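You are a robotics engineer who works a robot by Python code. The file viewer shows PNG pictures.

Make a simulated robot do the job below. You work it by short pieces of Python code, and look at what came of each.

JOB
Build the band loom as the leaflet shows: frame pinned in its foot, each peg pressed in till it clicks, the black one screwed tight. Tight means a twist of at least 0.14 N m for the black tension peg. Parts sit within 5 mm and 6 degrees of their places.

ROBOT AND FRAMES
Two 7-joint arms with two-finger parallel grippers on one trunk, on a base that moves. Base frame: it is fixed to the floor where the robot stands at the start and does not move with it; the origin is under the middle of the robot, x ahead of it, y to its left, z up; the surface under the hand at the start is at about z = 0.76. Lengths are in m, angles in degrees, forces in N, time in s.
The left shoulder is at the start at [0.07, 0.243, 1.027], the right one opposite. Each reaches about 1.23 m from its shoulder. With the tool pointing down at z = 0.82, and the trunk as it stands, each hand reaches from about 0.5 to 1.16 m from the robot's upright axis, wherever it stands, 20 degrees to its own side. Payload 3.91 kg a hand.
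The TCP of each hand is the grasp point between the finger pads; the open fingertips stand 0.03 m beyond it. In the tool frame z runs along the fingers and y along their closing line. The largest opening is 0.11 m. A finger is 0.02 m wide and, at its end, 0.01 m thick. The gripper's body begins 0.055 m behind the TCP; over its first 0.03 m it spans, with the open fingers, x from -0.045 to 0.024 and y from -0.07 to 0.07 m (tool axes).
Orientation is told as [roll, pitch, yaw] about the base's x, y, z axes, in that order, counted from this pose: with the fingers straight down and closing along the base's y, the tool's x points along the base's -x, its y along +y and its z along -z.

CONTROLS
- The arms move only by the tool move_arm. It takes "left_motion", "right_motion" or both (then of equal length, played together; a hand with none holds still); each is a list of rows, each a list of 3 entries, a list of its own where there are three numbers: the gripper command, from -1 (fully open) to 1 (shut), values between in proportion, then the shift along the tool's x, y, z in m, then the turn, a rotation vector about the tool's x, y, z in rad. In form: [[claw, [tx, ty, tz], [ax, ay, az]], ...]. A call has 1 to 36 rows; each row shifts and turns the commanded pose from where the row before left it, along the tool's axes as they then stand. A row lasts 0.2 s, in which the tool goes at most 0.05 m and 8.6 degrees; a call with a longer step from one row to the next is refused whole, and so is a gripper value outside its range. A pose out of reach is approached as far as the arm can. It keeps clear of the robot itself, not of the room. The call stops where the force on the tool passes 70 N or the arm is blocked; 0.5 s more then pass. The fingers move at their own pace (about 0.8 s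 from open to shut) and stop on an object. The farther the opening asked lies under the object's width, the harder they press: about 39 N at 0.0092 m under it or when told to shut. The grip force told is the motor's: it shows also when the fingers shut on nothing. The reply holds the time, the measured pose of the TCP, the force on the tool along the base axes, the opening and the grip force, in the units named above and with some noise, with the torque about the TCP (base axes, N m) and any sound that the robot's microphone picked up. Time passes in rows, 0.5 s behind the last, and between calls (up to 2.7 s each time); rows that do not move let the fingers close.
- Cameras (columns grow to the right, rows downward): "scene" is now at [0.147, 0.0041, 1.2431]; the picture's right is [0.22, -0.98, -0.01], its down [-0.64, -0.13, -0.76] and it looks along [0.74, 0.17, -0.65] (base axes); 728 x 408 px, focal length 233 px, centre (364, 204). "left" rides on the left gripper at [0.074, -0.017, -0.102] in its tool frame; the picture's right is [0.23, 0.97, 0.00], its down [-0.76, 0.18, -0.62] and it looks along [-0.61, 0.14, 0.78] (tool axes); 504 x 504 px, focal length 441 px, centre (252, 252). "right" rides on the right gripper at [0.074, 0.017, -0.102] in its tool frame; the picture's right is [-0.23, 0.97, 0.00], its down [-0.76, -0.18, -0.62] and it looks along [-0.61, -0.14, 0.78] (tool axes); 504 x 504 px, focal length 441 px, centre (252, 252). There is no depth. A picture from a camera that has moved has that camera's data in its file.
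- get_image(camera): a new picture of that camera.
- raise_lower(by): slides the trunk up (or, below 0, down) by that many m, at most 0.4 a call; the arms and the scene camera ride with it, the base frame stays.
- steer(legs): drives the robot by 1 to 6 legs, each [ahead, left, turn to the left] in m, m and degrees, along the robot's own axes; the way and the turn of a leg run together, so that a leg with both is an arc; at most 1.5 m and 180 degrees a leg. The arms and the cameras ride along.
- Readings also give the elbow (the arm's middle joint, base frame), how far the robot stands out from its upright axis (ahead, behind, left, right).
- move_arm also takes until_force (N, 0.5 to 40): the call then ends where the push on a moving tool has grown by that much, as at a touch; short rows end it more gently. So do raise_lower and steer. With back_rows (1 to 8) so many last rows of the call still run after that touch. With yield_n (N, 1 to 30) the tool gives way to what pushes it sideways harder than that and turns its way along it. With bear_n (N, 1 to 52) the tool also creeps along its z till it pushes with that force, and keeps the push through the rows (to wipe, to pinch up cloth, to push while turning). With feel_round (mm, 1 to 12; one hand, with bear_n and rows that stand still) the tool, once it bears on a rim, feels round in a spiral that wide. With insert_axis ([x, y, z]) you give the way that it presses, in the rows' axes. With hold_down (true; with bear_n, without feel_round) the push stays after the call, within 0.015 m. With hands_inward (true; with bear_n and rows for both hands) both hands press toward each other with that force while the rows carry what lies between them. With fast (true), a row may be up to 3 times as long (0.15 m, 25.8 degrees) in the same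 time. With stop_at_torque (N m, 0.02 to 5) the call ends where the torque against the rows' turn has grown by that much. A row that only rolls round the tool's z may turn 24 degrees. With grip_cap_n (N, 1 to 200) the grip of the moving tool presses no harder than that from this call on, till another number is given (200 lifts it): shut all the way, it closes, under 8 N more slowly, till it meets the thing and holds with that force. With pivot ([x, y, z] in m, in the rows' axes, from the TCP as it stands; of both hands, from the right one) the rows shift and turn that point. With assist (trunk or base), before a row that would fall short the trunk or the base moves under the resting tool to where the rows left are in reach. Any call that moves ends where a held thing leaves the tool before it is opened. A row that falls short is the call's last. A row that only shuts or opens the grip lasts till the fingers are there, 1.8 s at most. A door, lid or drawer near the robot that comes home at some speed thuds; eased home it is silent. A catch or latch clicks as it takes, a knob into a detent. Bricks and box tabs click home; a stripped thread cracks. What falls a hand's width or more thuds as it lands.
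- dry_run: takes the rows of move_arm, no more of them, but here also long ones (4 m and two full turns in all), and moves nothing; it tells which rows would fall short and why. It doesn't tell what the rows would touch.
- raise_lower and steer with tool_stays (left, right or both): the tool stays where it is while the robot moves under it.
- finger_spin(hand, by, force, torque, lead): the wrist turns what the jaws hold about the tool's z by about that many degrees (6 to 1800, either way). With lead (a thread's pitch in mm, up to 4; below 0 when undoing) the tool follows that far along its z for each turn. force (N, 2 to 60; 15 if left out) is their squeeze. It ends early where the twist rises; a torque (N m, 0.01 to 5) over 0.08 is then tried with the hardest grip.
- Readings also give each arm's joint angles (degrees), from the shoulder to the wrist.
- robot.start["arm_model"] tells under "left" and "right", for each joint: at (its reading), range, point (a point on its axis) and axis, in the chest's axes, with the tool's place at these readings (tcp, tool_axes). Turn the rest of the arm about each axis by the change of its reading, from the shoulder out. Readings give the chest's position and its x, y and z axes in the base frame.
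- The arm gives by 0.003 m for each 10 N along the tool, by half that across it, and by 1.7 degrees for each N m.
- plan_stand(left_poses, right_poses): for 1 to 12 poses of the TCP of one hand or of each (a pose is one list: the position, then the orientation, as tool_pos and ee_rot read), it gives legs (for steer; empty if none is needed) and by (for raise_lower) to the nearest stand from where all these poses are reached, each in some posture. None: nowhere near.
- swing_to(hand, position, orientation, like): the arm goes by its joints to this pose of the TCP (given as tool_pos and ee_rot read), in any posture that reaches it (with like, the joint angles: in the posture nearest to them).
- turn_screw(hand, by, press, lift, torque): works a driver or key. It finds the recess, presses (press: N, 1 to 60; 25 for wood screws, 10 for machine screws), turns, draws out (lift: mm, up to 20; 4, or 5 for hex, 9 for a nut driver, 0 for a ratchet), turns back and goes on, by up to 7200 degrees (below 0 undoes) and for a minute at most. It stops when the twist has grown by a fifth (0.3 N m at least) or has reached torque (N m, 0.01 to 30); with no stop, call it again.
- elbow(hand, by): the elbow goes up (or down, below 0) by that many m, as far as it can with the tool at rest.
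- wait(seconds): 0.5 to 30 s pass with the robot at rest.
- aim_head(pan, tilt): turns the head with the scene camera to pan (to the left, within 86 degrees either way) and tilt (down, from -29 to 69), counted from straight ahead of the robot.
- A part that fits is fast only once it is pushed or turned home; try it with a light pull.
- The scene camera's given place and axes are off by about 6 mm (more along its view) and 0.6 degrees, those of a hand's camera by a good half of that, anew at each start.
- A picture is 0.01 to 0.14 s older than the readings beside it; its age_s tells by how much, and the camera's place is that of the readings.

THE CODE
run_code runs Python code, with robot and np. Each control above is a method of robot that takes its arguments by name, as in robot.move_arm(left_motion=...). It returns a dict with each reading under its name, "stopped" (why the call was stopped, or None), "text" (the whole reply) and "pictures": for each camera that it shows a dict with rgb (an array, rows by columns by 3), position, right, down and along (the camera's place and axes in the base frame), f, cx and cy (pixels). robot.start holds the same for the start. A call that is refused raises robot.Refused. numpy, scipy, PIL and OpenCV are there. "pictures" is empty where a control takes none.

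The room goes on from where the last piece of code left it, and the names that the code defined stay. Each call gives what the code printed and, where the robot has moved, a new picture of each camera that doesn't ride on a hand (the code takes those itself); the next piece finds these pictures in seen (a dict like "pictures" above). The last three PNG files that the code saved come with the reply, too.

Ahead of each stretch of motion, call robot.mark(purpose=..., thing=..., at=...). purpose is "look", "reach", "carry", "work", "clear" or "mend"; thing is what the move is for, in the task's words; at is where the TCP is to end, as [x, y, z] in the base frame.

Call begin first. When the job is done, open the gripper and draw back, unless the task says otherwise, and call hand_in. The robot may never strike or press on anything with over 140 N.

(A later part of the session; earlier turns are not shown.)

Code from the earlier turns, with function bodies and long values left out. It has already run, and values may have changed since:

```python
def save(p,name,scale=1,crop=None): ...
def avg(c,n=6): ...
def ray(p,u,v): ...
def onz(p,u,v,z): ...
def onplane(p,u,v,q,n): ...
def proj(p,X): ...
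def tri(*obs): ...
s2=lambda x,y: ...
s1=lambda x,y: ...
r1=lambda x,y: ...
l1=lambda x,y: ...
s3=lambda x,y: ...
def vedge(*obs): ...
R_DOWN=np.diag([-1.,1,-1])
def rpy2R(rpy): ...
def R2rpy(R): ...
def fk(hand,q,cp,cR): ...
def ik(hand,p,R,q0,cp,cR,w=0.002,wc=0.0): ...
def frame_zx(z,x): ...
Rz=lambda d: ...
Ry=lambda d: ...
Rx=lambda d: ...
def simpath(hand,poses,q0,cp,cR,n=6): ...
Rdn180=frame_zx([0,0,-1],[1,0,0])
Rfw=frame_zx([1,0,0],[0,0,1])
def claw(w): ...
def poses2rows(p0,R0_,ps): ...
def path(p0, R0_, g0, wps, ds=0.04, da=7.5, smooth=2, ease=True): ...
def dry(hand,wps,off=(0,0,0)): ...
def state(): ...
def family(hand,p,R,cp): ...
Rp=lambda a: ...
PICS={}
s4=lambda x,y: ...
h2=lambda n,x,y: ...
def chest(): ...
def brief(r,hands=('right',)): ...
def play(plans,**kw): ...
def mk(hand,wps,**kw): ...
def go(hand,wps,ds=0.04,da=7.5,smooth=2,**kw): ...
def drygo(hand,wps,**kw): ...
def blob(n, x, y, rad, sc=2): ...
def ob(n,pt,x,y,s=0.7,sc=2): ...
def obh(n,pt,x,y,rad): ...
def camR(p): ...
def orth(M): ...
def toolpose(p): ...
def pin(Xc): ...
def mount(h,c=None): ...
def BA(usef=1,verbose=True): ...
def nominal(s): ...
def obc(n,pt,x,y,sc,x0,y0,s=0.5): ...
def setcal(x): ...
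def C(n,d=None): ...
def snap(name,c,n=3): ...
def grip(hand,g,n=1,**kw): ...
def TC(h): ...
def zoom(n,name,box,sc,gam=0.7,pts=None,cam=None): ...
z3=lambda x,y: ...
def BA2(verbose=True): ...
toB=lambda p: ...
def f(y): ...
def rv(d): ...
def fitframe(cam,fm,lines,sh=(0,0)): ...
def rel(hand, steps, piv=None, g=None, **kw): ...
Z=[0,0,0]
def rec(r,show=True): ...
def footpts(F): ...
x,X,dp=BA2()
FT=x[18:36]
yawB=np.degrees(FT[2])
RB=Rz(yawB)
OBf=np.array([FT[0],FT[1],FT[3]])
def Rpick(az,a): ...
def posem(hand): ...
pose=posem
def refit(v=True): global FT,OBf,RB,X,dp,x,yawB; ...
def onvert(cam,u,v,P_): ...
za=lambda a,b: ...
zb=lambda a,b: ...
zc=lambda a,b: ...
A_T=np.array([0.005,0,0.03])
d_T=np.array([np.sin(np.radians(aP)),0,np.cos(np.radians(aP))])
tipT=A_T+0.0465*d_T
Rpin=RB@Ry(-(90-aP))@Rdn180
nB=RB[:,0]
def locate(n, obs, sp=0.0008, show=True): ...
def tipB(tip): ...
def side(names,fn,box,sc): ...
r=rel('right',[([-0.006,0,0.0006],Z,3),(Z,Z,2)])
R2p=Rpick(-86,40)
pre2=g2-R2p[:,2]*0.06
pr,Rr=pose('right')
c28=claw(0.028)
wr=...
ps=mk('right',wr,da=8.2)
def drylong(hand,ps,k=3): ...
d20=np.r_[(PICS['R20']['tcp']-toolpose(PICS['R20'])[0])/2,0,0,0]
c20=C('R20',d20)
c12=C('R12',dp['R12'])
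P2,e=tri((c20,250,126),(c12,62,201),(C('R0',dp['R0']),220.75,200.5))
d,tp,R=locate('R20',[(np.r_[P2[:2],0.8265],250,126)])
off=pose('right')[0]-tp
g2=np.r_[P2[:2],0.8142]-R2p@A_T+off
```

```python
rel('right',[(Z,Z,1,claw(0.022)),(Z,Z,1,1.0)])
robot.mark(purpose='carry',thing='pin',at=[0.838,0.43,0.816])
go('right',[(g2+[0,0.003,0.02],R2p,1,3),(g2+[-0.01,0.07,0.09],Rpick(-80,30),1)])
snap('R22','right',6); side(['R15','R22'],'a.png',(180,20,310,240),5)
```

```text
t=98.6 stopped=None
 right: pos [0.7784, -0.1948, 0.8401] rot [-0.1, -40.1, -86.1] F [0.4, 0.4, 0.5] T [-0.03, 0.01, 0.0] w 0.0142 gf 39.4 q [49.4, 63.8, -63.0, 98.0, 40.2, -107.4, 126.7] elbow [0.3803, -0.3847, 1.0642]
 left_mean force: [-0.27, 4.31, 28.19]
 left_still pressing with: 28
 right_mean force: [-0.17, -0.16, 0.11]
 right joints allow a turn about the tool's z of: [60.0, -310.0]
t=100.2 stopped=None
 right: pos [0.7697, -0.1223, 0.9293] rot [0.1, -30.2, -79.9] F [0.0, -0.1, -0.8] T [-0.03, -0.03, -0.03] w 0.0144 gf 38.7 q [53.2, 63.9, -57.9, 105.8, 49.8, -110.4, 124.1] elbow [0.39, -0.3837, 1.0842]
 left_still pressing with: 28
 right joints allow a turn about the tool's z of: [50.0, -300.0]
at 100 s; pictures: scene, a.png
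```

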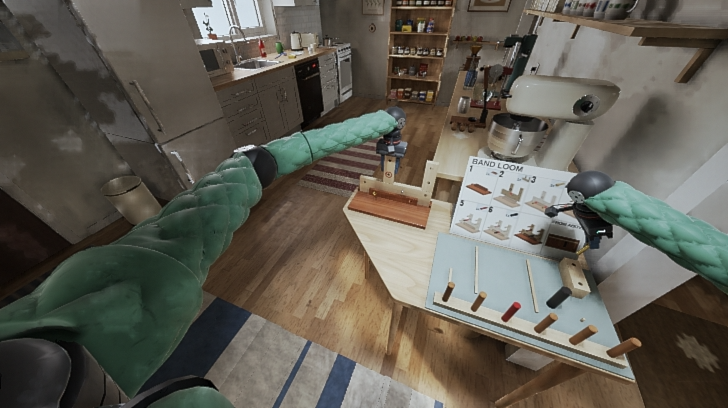

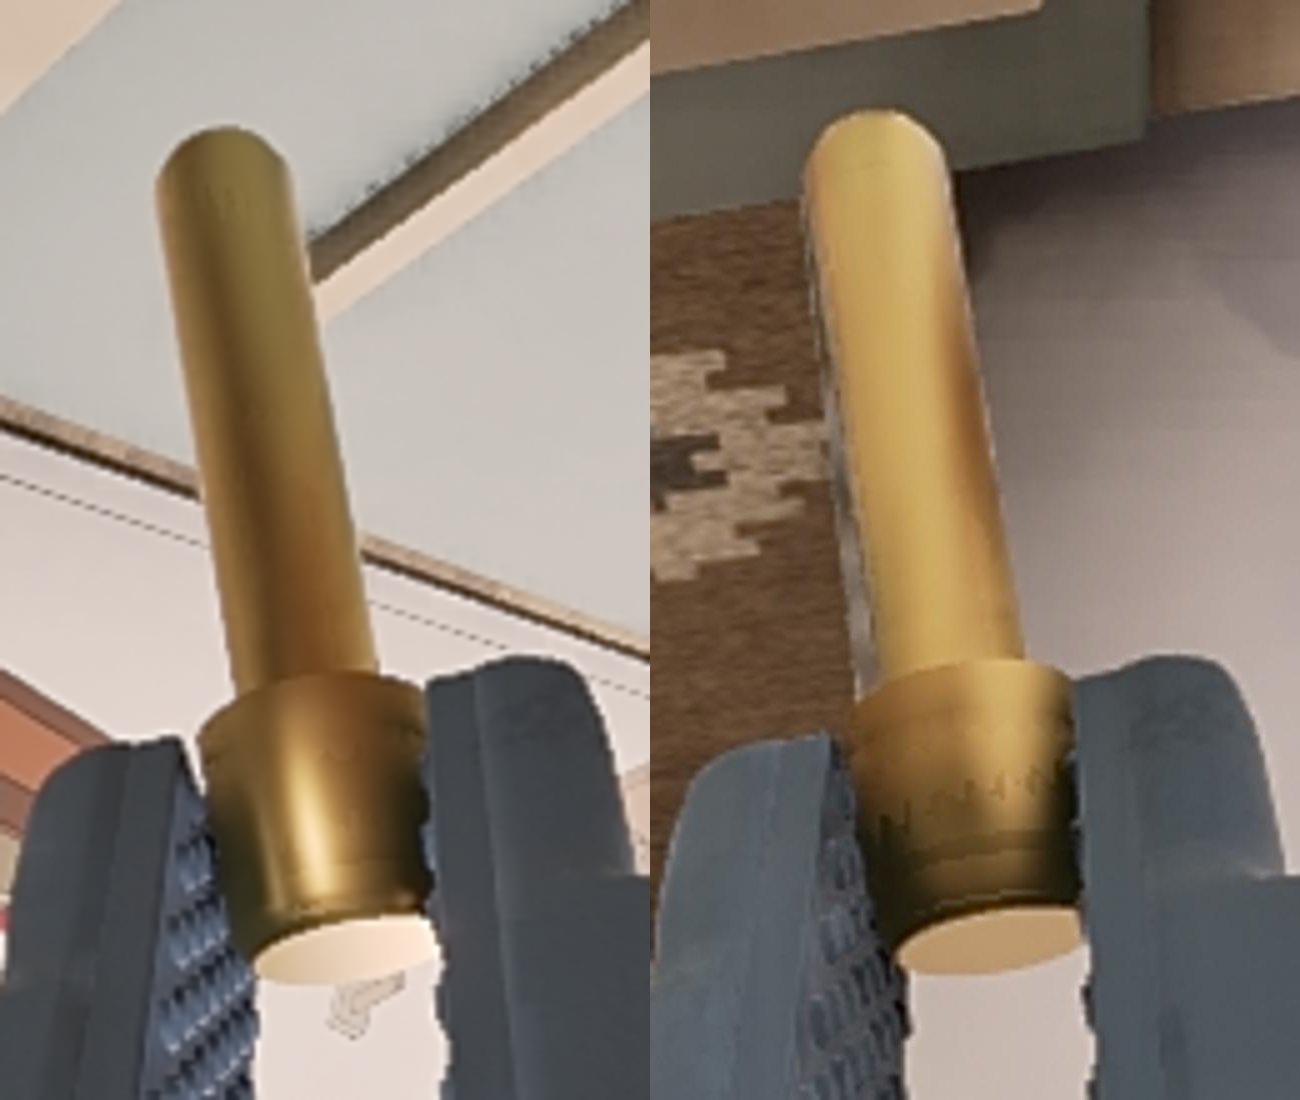

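```python
up_T=np.array([d_T[2],0,-d_T[0]]); tipT2=tipT+0.0005*d_T+0.0008*up_T
FT0=FT.copy()
def setloom(F):
    global FT,yawB,RB,OBf,nB
    FT=np.array(F); yawB=np.degrees(FT[2]); RB=Rz(yawB); OBf=np.array([FT[0],FT[1],FT[3]]); nB=RB[:,0]; X.update(footpts(FT))
F=FT.copy(); F[0]+=0.0028; F[2]-=np.radians(0.3); setloom(F)
Rpin=RB@Ry(-(90-40.15))@Rdn180
t=X['fhR']-0.009*nB-Rpin@tipT2
wr=[([0.71,0.04,0.99],Rz(20)@R_DOWN,1),([0.69,0.26,0.98],Rz(130)@R_DOWN,1),(t-0.03*nB+[0,-0.02,0.035],Rpin,1),(t,Rpin,1,2.5)]
ps=mk('right',wr,da=8.2); print(len(ps))
if drylong('right',ps):
    robot.mark(purpose='carry',thing='pin',at=(t+0.051*nB).tolist())
    r=play({'right':ps[:-8]})
    if r['right_elbow'][2]>1.03 and not r['stopped']:
        go('right',wr[2:]); print(tipB(tipT2))
        snap('R23','right',6); zoom('R23','a.png',(130,0,370,200),5,pts=[X['fhR'],X['r0R'],X['r1R']]); save(snap('L25','left'),'b.png',2)
```

```text
40
every row is in reach
t=107.1 stopped=None
 right: pos [0.7279, 0.3432, 0.9085] rot [-7.2, 28.2, 156.9] F [-0.3, -1.1, 0.6] T [-0.01, 0.01, 0.01] w 0.0144 gf 39.1 q [71.5, 34.0, -84.4, 109.6, 44.6, -92.8, -72.7] elbow [0.5685, -0.1431, 1.0846]
 left_still pressing with: 28
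 right joints allow a turn about the tool's z of: [300.0, -120.0]
t=110.0 stopped=None
 right: pos [0.7895, 0.4275, 0.8143] rot [0.5, 49.9, -176.1] F [0.5, -0.1, -0.6] T [-0.01, 0.05, 0.0] w 0.0144 gf 38.8 q [70.9, 25.7, -97.0, 97.8, 18.7, -77.5, -84.5] elbow [0.5792, -0.0642, 1.0606]
 left_still pressing with: 28
 right joints allow a turn about the tool's z of: [250.0, -120.0]
[-0.0076 -0.0807  0.0172]
at 110 s; pictures: scene, a.png, b.png
```

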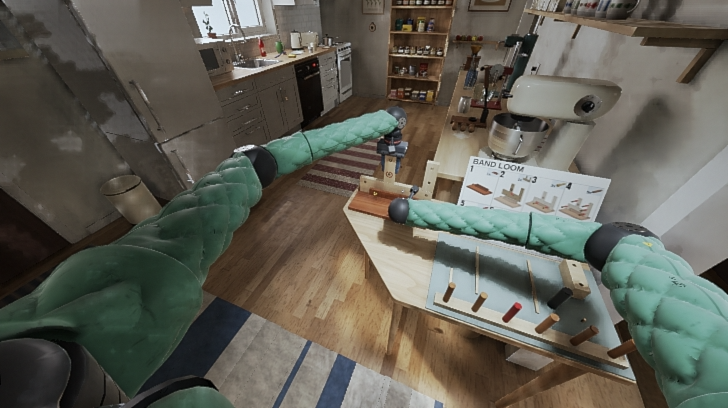

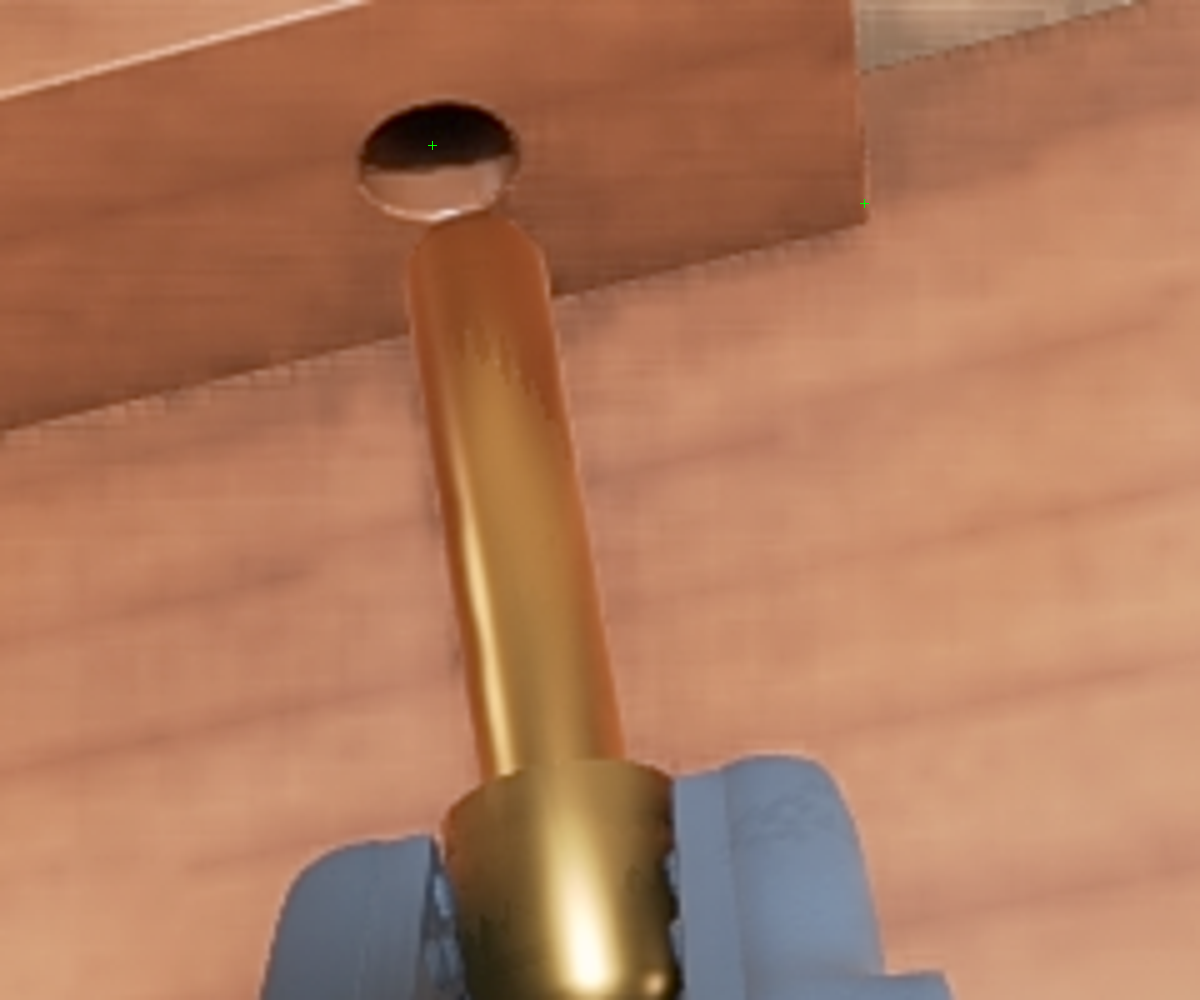

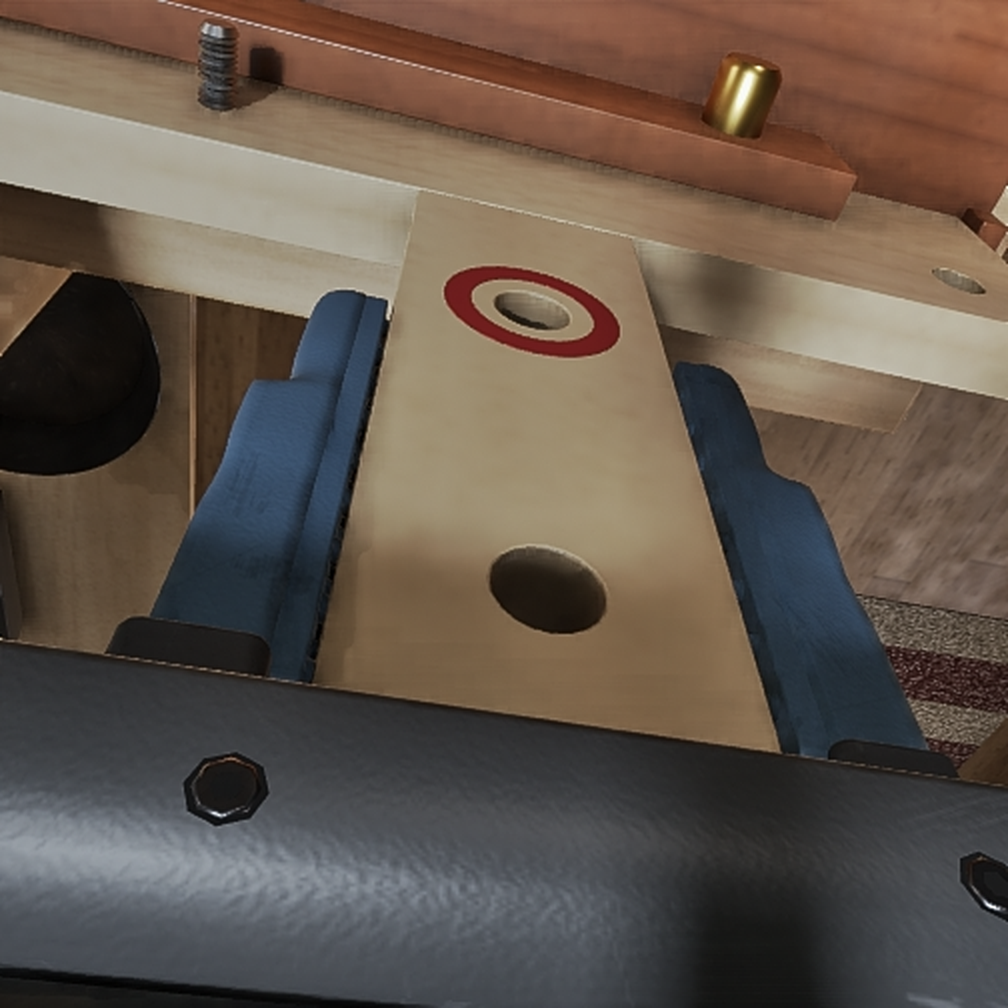

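```python
robot.mark(purpose='work',thing='pin',at=(t+0.049*nB).tolist())
r=rel('right',[([0.002,0.0007,0.0009],Z,2),([0.044,0,0],Z,10),([0.009,0,-0.001],Z,6)],until_force=10); print(tipB(tipT2)); print(r['left_force'],r['left_tool_pos'],r['left_ee_rot'])
snap('R24','right',3); zoom('R24','a.png',(130,40,370,240),4)
```

```text
t=114.1 stopped=stopped in row 18 (right hand): the force on the tool changed by as much as was asked; the commanded pose now lies on the row's line, as far along as the tool got
 right: pos [0.8383, 0.4302, 0.8146] rot [0.5, 50.2, -176.0] F [0.5, 0.0, 2.0] T [0.0, -0.07, 0.0] w 0.0143 gf 39.1 q [72.0, 24.3, -96.8, 91.4, 20.4, -72.7, -86.9] elbow [0.5794, -0.0519, 1.0672]
 left_still pressing with: 28
 right joints allow a turn about the tool's z of: [250.0, -120.0]
 stopped in row 18 (right hand): the force on the tool changed by as much as was asked; the commanded pose now lies on the row's line, as far along as the tool got
[ 0.0416 -0.0806  0.0173]
[-0.3, 0.9, 28.2] [0.883, 0.5418, 0.9433] [0.0, -0.2, 3.7]
at 114 s; pictures: scene, a.png
```

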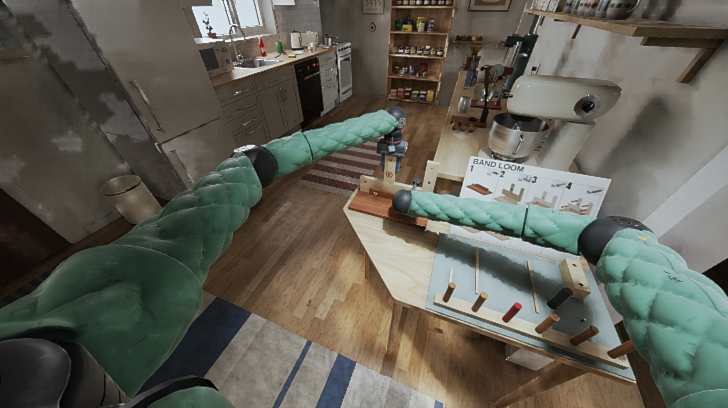

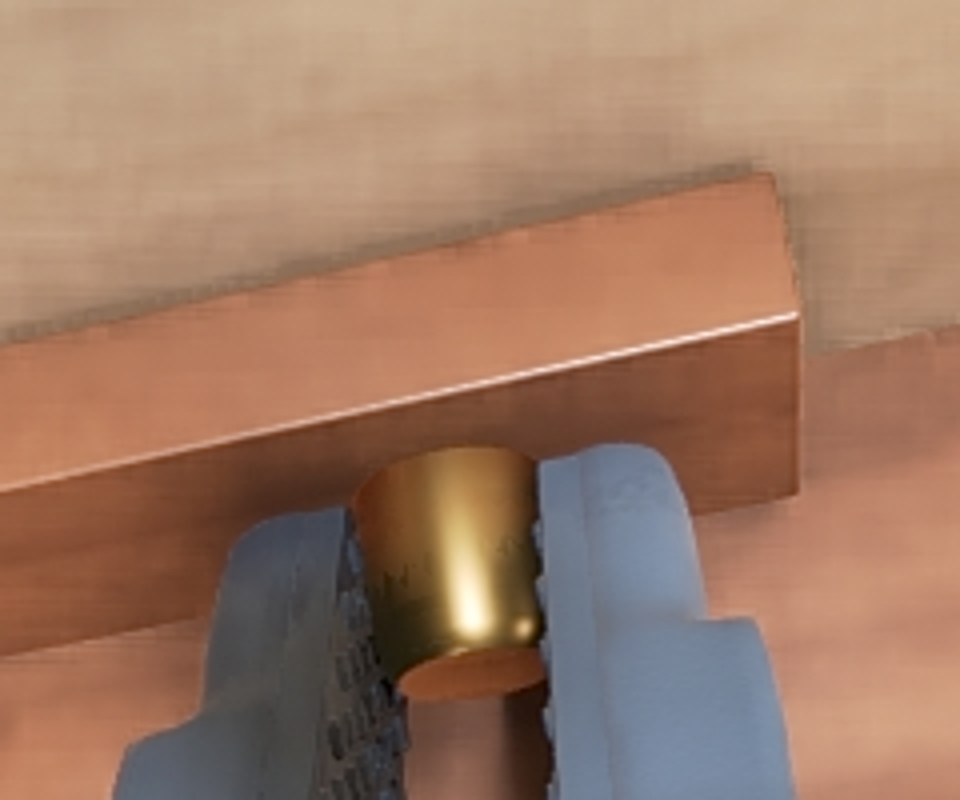

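```python
c3=C('R3',dp['R3']); c4=C('R4',dp['R4'])
PEG=[]
for (b,tp_) in [((442,493),(434,598)),((584,466),(597,570)),((729,438),(768,541))]:
    B=onz(c3,b[0]/2,b[1]/2,X['rack'][2]); T_=onvert(c3,tp_[0]/2,tp_[1]/2,B); print(B,T_); PEG.append(T_)
print(X['rack'])
stp=Rz(3.3)@[0,-0.08,0]; print((PEG[2]-PEG[0])/2)
Rv=Rp(0); c40=claw(0.04)
robot.mark(purpose='clear',thing='pin',at=[0.78,0.42,0.86])
rel('right',[([0.0005,0,0.0004],Z,1),(Z,Z,1,c28)])
pr,Rr=pose('right'); pre=PEG[0]+[0,0,0.07]
wr=[(pr+RB@[-0.035,0,0.015],Rpin,c28),([0.66,0.33,0.93],Rp(25),c40),(pre+[0.01,0,0.02],Rv,c40),(pre,Rv,c40,2)]
if drygo('right',wr):
    robot.mark(purpose='reach',thing='peg',at=(PEG[0]+[0,0,-0.01]).tolist())
    go('right',wr); snap('R25','right',4); zoom('R25','a.png',(0,0,504,504),2,pts=PEG)
```

```text
[0.4898 0.2185 0.7887] [0.4897 0.2183 0.8722]
[0.4955 0.1378 0.7887] [0.4955 0.138  0.8724]
[0.5014 0.059  0.7887] [0.5016 0.0584 0.8733]
[0.5047 0.2479 0.7887]
[ 0.0059 -0.08    0.0006]
t=114.8 stopped=None
 right: pos [0.8388, 0.4303, 0.8141] rot [0.5, 50.0, -175.9] F [-1.5, -0.5, -0.6] T [-0.01, 0.06, -0.06] w 0.0283 gf 0.3 q [72.0, 24.3, -96.8, 91.3, 20.5, -72.7, -86.9] elbow [0.5794, -0.0519, 1.0672]
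 left_still pressing with: 28
 right joints allow a turn about the tool's z of: [250.0, -120.0]
15 every row is in reach
t=118.7 stopped=None
 right: pos [0.4907, 0.2167, 0.9447] rot [-0.1, -0.2, -176.1] F [-0.4, 0.3, -0.2] T [0.0, -0.03, -0.03] w 0.0396 gf 0.0 q [73.7, 51.1, -85.2, 135.9, 77.0, -91.6, -87.8] elbow [0.5045, -0.2827, 1.1271]
 left_still pressing with: 28
 right joints allow a turn about the tool's z of: [260.0, -80.0]
at 119 s; pictures: scene, a.png
```

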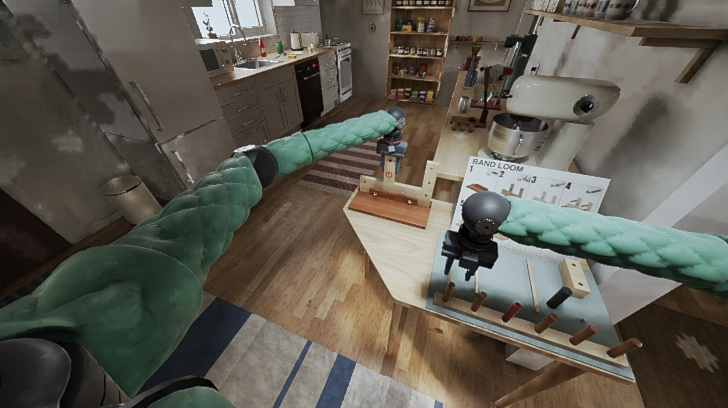

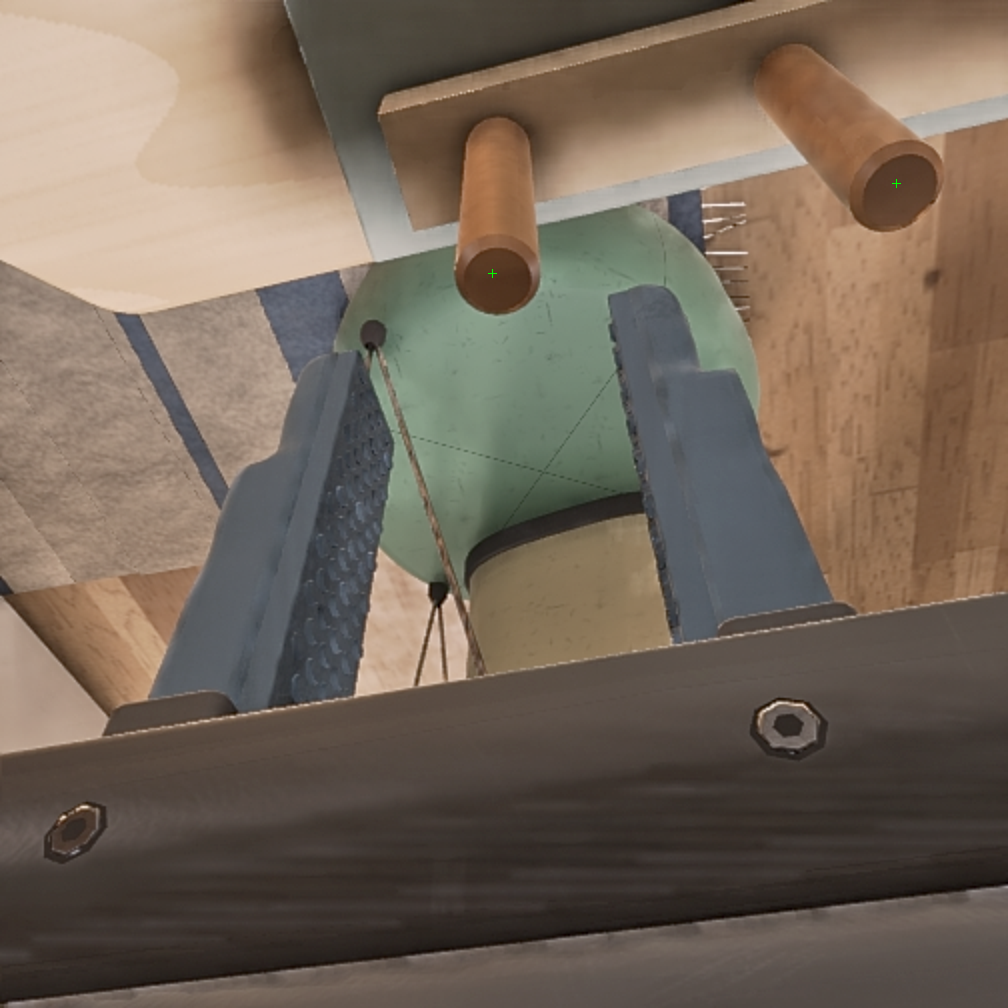

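```python
def Cm(n):
    return C(n,np.r_[(PICS[n]['tcp']-toolpose(PICS[n])[0])/2,0,0,0])
c25=Cm('R25')
print(tri((c25,497/2,279/2),(c3,217,299)),tri((c25,450,95.5),(c3,298.5,285)))
T0=onz(c25,497/2,279/2,0.8735); B0=onz(c25,498/2,147/2,0.7887); T1=onz(c25,450,95.5,0.8735); print(T0,B0,T1)
def pickpeg(T_,name,depth=0.010,R=None,w=0.032):
    R=Rv if R is None else R
    g=T_-[0,0,depth]
    robot.mark(purpose='reach',thing=name,at=g.tolist())
    r=go('right',[(g+[0,0,0.045],R,claw(w),1.5),(g,R,claw(w-0.004),2)])
    print(g,pose('right')[0]); return g
g=pickpeg(T0,'peg')
AX=[np.array([0,0,z]) for z in (-0.01,0.03,0.075)]
snap('R26','right',4); zoom('R26','a.png',(130,60,370,340),4,pts=AX,cam=TC('right'))
```

```text
(array([0.4879, 0.2181, 0.8706]), [0.0007, 0.0007]) (array([0.4943, 0.1374, 0.8721]), [0.0009, 0.0009])
[0.4889 0.2171 0.8735] [0.4895 0.217  0.7887] [0.4942 0.1372 0.8735]
t=120.4 stopped=None
 right: pos [0.4893, 0.2155, 0.8632] rot [0.0, -0.1, -176.1] F [-0.2, -0.7, -0.2] T [0.01, 0.0, -0.01] w 0.0278 gf 0.1 q [68.4, 50.6, -90.0, 133.3, 68.1, -87.3, -88.7] elbow [0.4928, -0.2827, 1.0895]
 left_still pressing with: 28
 right joints allow a turn about the tool's z of: [270.0, -80.0]
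[0.4889 0.2171 0.8635] [0.4889 0.2156 0.8626]
at 120 s; pictures: scene, a.png
```

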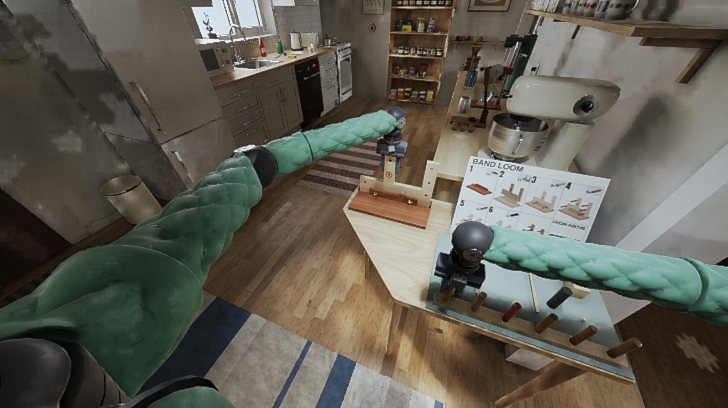

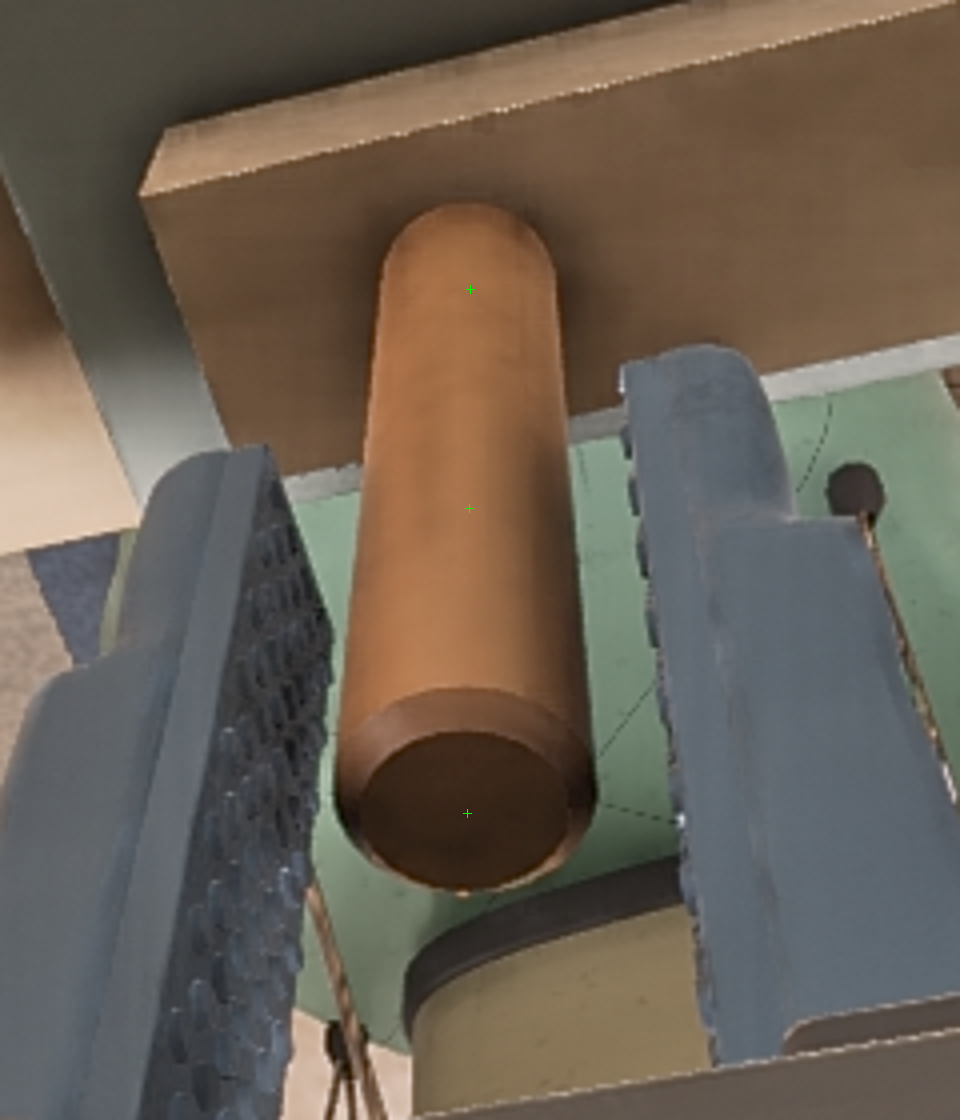

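```python
Rins=RB@Rfw
grip('right',1.0); snap('R27','right',4)
def carrypeg(g,hole,name,gap=0.03,L=0.091):
    t=X[hole]-nB*(L+gap)
    mid=np.array([0.62,(g[1]+t[1])/2,max(0.99,t[2]+0.03)])
    wr=[(g+[0,0,0.04],Rv,1,2.5),(g+[0.015,0.01,0.125],Rp(5),1),(mid,Rp(45),1),(t-0.015*nB+[0,-0.02,0.025],Rp(86),1),(t,Rins,1,2.5)]
    ps=mk('right',wr)
    if drylong('right',ps,2):
        robot.mark(purpose='carry',thing=name,at=(X[hole]-nB*0.075).tolist())
        return play({'right':ps})
r=carrypeg(g,'FtopM','peg')
snap('R28','right',6); zoom('R28','a.png',(130,0,370,300),4,pts=AX+[np.array([0,0,0.091])],cam=TC('right')); save(snap('L26','left'),'b.png',2); save(PICS['R28'],'c.png',2); print(tipB([0,0,.091]),toB(X['FtopM']))
```

```text
t=121.1 stopped=None
 right: pos [0.4882, 0.2172, 0.864] rot [-0.1, -0.1, -176.1] F [-0.4, -1.0, 0.2] T [0.02, 0.01, -0.01] w 0.0169 gf 38.9 q [68.4, 50.7, -90.0, 133.3, 68.2, -87.3, -88.8] elbow [0.4916, -0.2832, 1.092]
 left_mean force: [-0.45, 3.98, 27.95]
 left_still pressing with: 28
 right_mean force: [-0.02, -0.13, -0.04]
 right joints allow a turn about the tool's z of: [270.0, -80.0]
every row is in reach
t=126.2 stopped=None
 right: pos [0.7552, 0.5321, 0.9702] rot [-66.6, 89.7, 116.8] F [-0.2, 0.6, -0.9] T [-0.03, 0.0, 0.01] w 0.0167 gf 38.3 q [81.5, 13.8, -108.1, 99.0, -10.0, -96.6, -71.3] elbow [0.6075, 0.0478, 1.1405]
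 left_still pressing with: 28
 right joints allow a turn about the tool's z of: [300.0, -140.0]
[-0.0176  0.0258  0.1881] [0.0124 0.0272 0.1882]
at 126 s; pictures: scene, a.png, b.png, c.png
```

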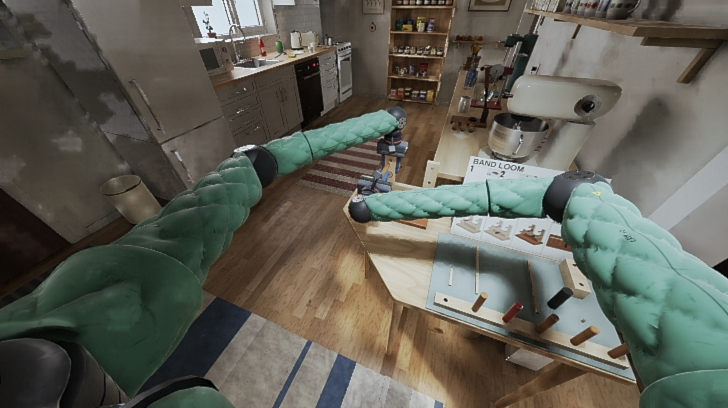

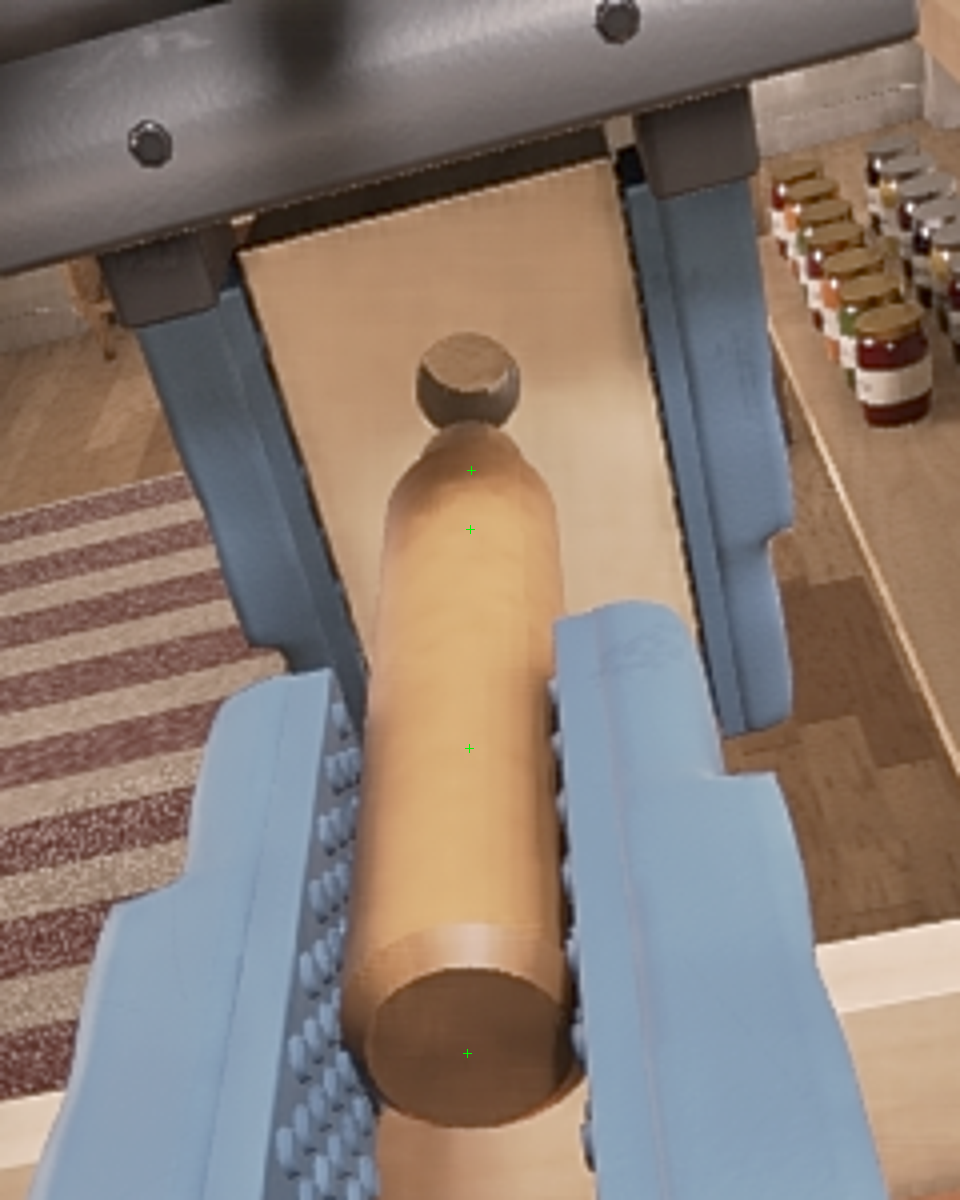

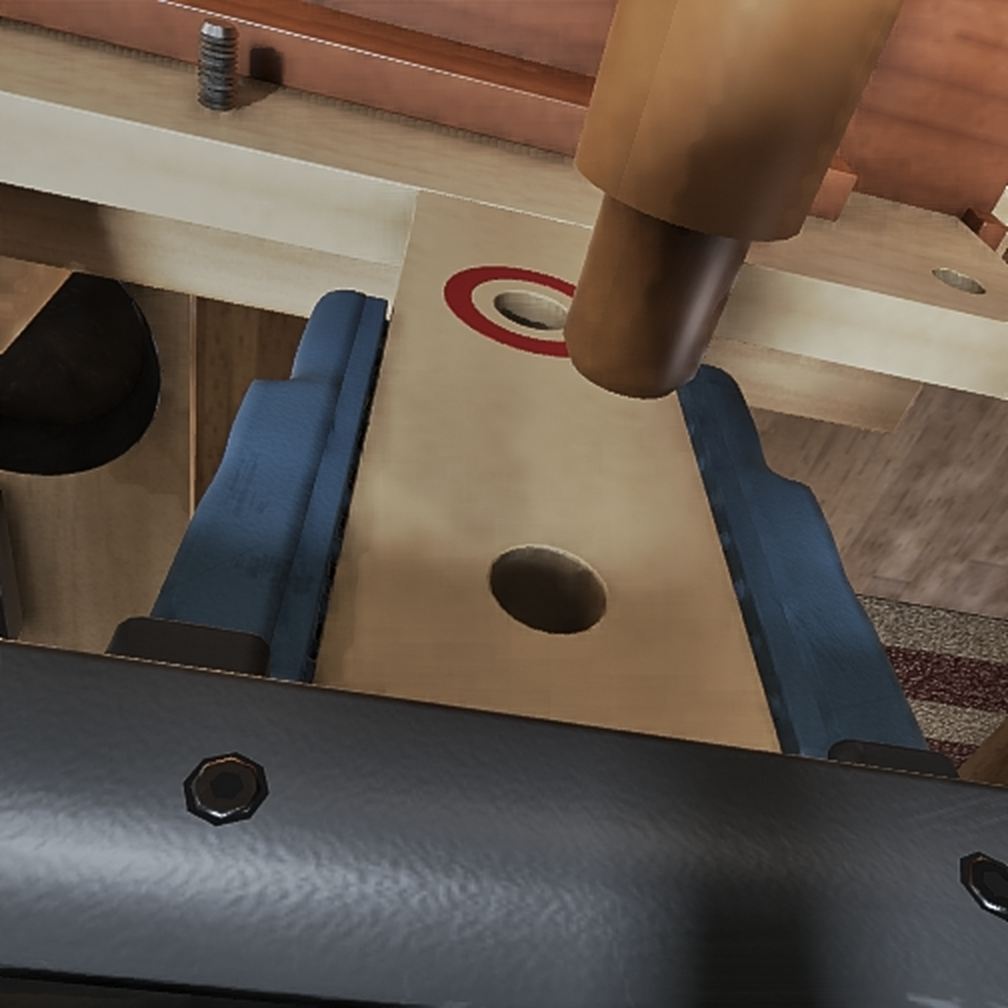

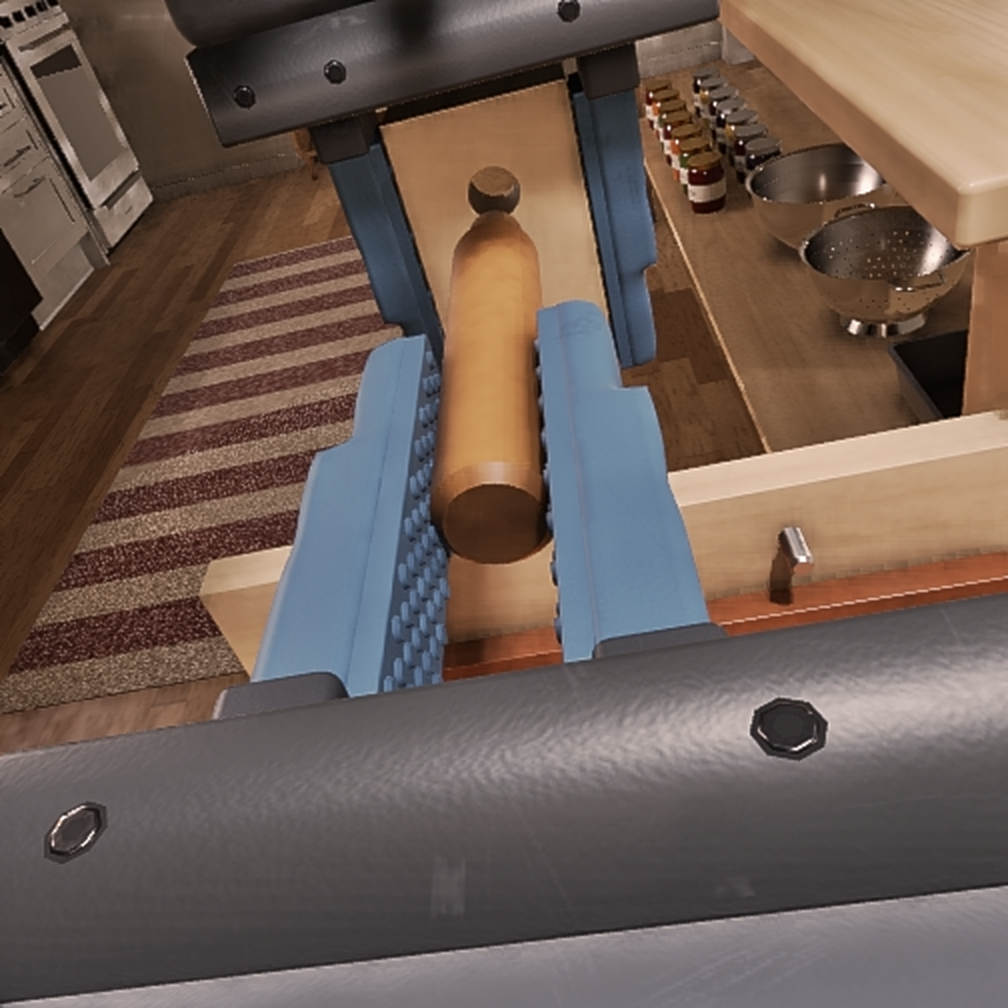

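```python
def pegerr(n,hole,uv,tipT=np.array([0,0,0.091]),face=None):
    p=PICS[n]; tp,R=toolpose(p); tp=(tp+p['tcp'])/2; cam_=Cm(n)
    H=onplane(cam_,*uv,X[hole] if face is None else face,nB); e=RB.T@(H-(tp+R@tipT))
    print('hole seen - model',RB.T@(H-X[hole]),'hole - tip',e,'axis',np.degrees(RB.T@R[:,2])[1:]); return e,np.degrees(RB.T@R[:,2])
print(onz(TC('right'),130+471/4,1047/4,-0.010))
e,ax=pegerr('R28','FtopM',(130+468/4,383/4))
dl,_,_=locate('L26',[(X['FtopM'],274,294.5),(X['Fred'],532/2,311/2),(X['FlowL'],958/2,281/2),(X['FjL'],636/2,238/2),(X['FjR'],417/2,189/2)],sp=0.002)
cl=C('L26',dl)
def axis_from_edges(cam,e1,e2,rad):
    ns=[]
    for a,b in (e1,e2):
        n=np.cross(ray(cam,*a)[1],ray(cam,*b)[1]); ns.append(n/np.linalg.norm(n))
    mid=ray(cam,*(np.array(e1[0])+e2[0])/2)[1]; ns=[n*np.sign(n@mid) for n in ns]
    return ns,[n@cam['position']+rad for n in ns]
for e1,e2,rad in [(((606,194),(565,325)),((750,243),(703,365)),0.006),(((616,0),(575,163)),((898,5),(803,230)),0.009)]:
    ns,ds=axis_from_edges(cl,np.array(e1)/2,np.array(e2)/2,rad)
    for xx in (-0.05,-0.035): 
        P_=np.linalg.solve(np.array(ns+[nB]),ds+[nB@X['FtopM']+xx]); print(rad,RB.T@(P_-X['FtopM']))
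print(RB.T@(onz(cl,632/2,352/2,X['FtopM'][2])-X['FtopM']),RB.T@(onz(cl,690/2,180/2,X['FtopM'][2])-X['FtopM']), np.linalg.norm(onplane(cl,489/2,577/2,X['FtopM'],nB)-onplane(cl,607/2,601/2,X['FtopM'],nB)))
```

```text
[ 0.0005  0.0004 -0.01  ]
hole seen - model [ 0.     -0.0008 -0.0007] hole - tip [ 0.03    0.0006 -0.0006] axis [-0.1267 -0.1005]
L26 [ 0.86 -0.15  0.17 -0.84  0.51  0.2 ] [ 0.4  0.6  0.6 -0.1  1.  -0.2 -4.9 -0.4  2.5 -0.4]
0.006 [-0.05    0.0001 -0.0026]
0.006 [-0.035  -0.0007  0.001 ]
0.009 [-0.05   -0.0007  0.0006]
0.009 [-0.035  -0.0004  0.0009]
[-0.0294 -0.0003  0.    ] [-0.0446 -0.0006  0.    ] 0.013113491440290075
at 126 s; pictures: none, as the robot has not moved
```

```python
robot.mark(purpose='work',thing='peg',at=(X['FtopM']-nB*0.075).tolist())
def depth(hole,L=0.091):
    pr,Rr=pose('right'); return RB.T@(pr+Rr@[0,0,L]-X[hole])
r=rel('right',[([0.022,0.0007,-0.0009],Z,4),([0.028,0,0],Z,10)],until_force=7); print(depth('FtopM'),r['left_force'])
save(snap('L27','left'),'b.png',2)
```

```text
t=129.3 stopped=stopped in row 13 (right hand): the force on the tool changed by as much as was asked; the commanded pose now lies on the row's line, as far along as the tool got
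 right: pos [0.7935, 0.5363, 0.9705] rot [-34.2, 89.7, 149.3] F [0.9, -0.5, -1.4] T [-0.02, 0.14, 0.03] w 0.0167 gf 39.2 q [81.9, 13.7, -107.8, 94.6, -9.4, -92.2, -70.9] elbow [0.6057, 0.05, 1.1419]
 left_still pressing with: 28
 right joints allow a turn about the tool's z of: [300.0, -130.0]
 stopped in row 13 (right hand): the force on the tool changed by as much as was asked; the commanded pose now lies on the row's line, as far along as the tool got
[ 0.0092  0.0006 -0.0009] [-1.0, 0.9, 28.9]
at 129 s; pictures: scene, b.png
```

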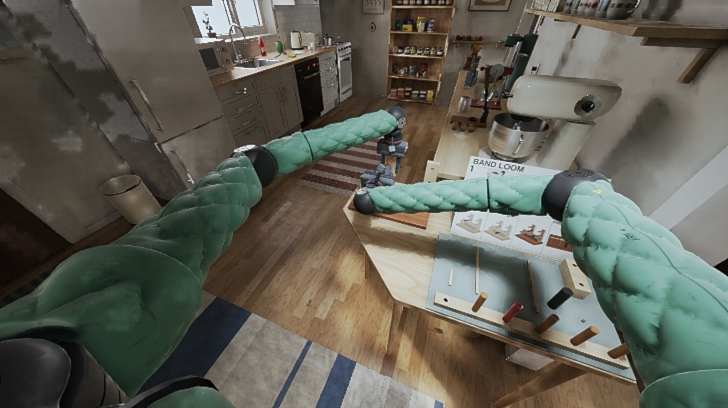

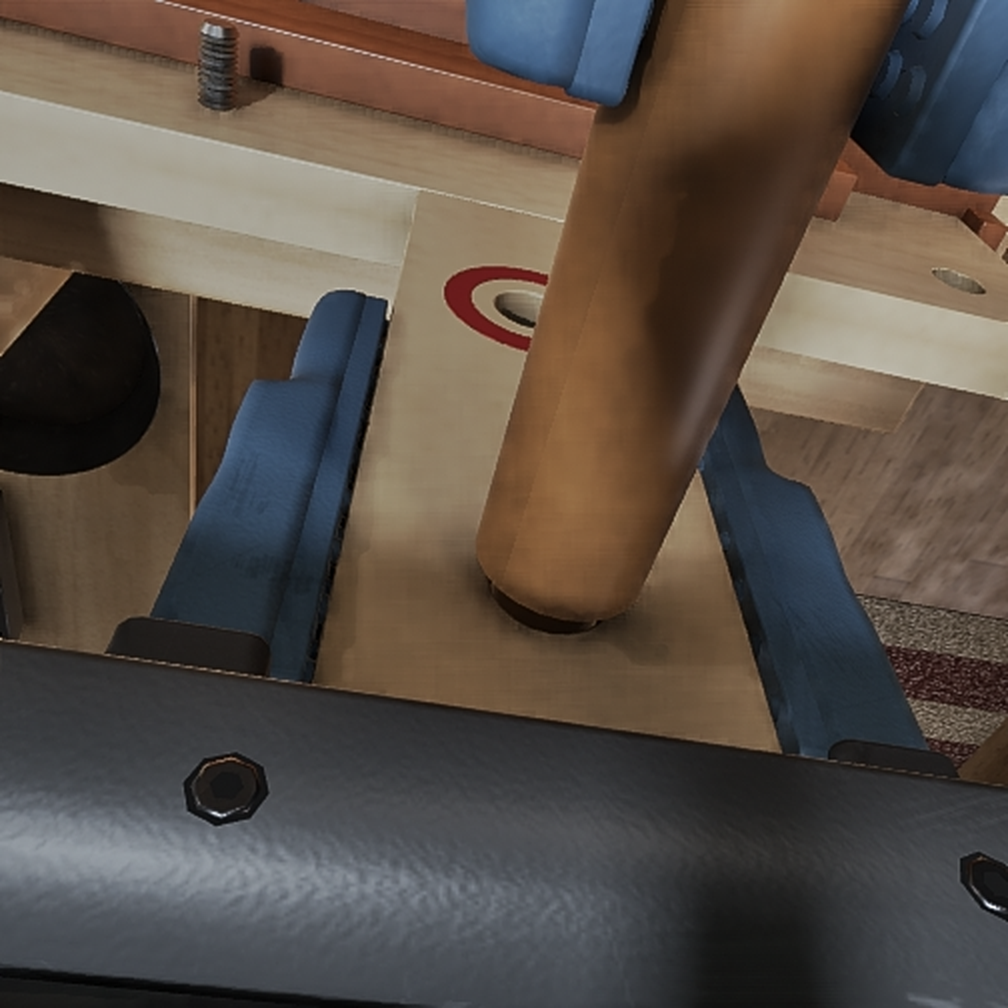

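```python
def lstat(r): print('  left',r['left_force'],r['left_wrist_torque'],r['left_tool_pos'],r['left_ee_rot'])
def heard(r): return 'click' in r['text'].lower()
for i in range(3):
    r=rel('right',[([0.007 if i==0 else 0.004,0,0],Z,3 if i==0 else 2)]); print(depth('FtopM')); lstat(r)
    if heard(r) or r['right_force'][0]<-24: break
save(snap('L28','left'),'b.png',2)
```

```text
t=130.2 stopped=None
 right: pos [0.7951, 0.5366, 0.9707] rot [-35.6, 89.7, 147.7] F [-10.4, -2.5, -0.7] T [-0.02, 0.11, -0.15] w 0.0167 gf 38.6 q [81.8, 13.5, -107.7, 94.2, -9.3, -92.2, -71.0] elbow [0.6083, 0.0519, 1.1374]
 left_still pressing with: 28
 right joints allow a turn about the tool's z of: [300.0, -130.0]
[ 0.0109 -0.     -0.0006]
  left [6.4, 0.6, 26.9] [0.14, 0.3, -0.31] [0.8847, 0.5401, 0.9436] [0.0, 0.4, 3.5]
t=130.9 stopped=None
 right: pos [0.8001, 0.5356, 0.9692] rot [-108.2, 89.9, 75.1] F [-10.6, -3.2, 0.9] T [0.01, -0.12, -0.17] w 0.0167 gf 38.6 q [81.8, 13.4, -107.7, 93.5, -9.7, -91.8, -70.8] elbow [0.6051, 0.0511, 1.1403]
 left_still pressing with: 28
 right joints allow a turn about the tool's z of: [300.0, -130.0]
 heard: snap
[ 0.0161 -0.0001 -0.0006]
  left [7.9, 1.2, 27.1] [0.02, 0.47, -0.31] [0.8849, 0.5401, 0.9436] [0.0, 0.4, 3.5]
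t=131.5 stopped=None
 right: pos [0.8005, 0.5362, 0.9715] rot [-39.2, 89.6, 143.9] F [-16.6, -4.0, -0.6] T [0.0, 0.02, -0.28] w 0.0168 gf 38.9 q [81.8, 13.5, -107.5, 93.5, -9.4, -91.6, -71.0] elbow [0.6051, 0.0511, 1.1403]
 left_still pressing with: 28
 right joints allow a turn about the tool's z of: [300.0, -130.0]
[ 0.0165 -0.0006  0.0004]
  left [12.4, 2.4, 26.3] [0.11, 0.6, -0.3] [0.8834, 0.5412, 0.9444] [0.0, 0.6, 3.5]
at 132 s; pictures: scene, b.png
```

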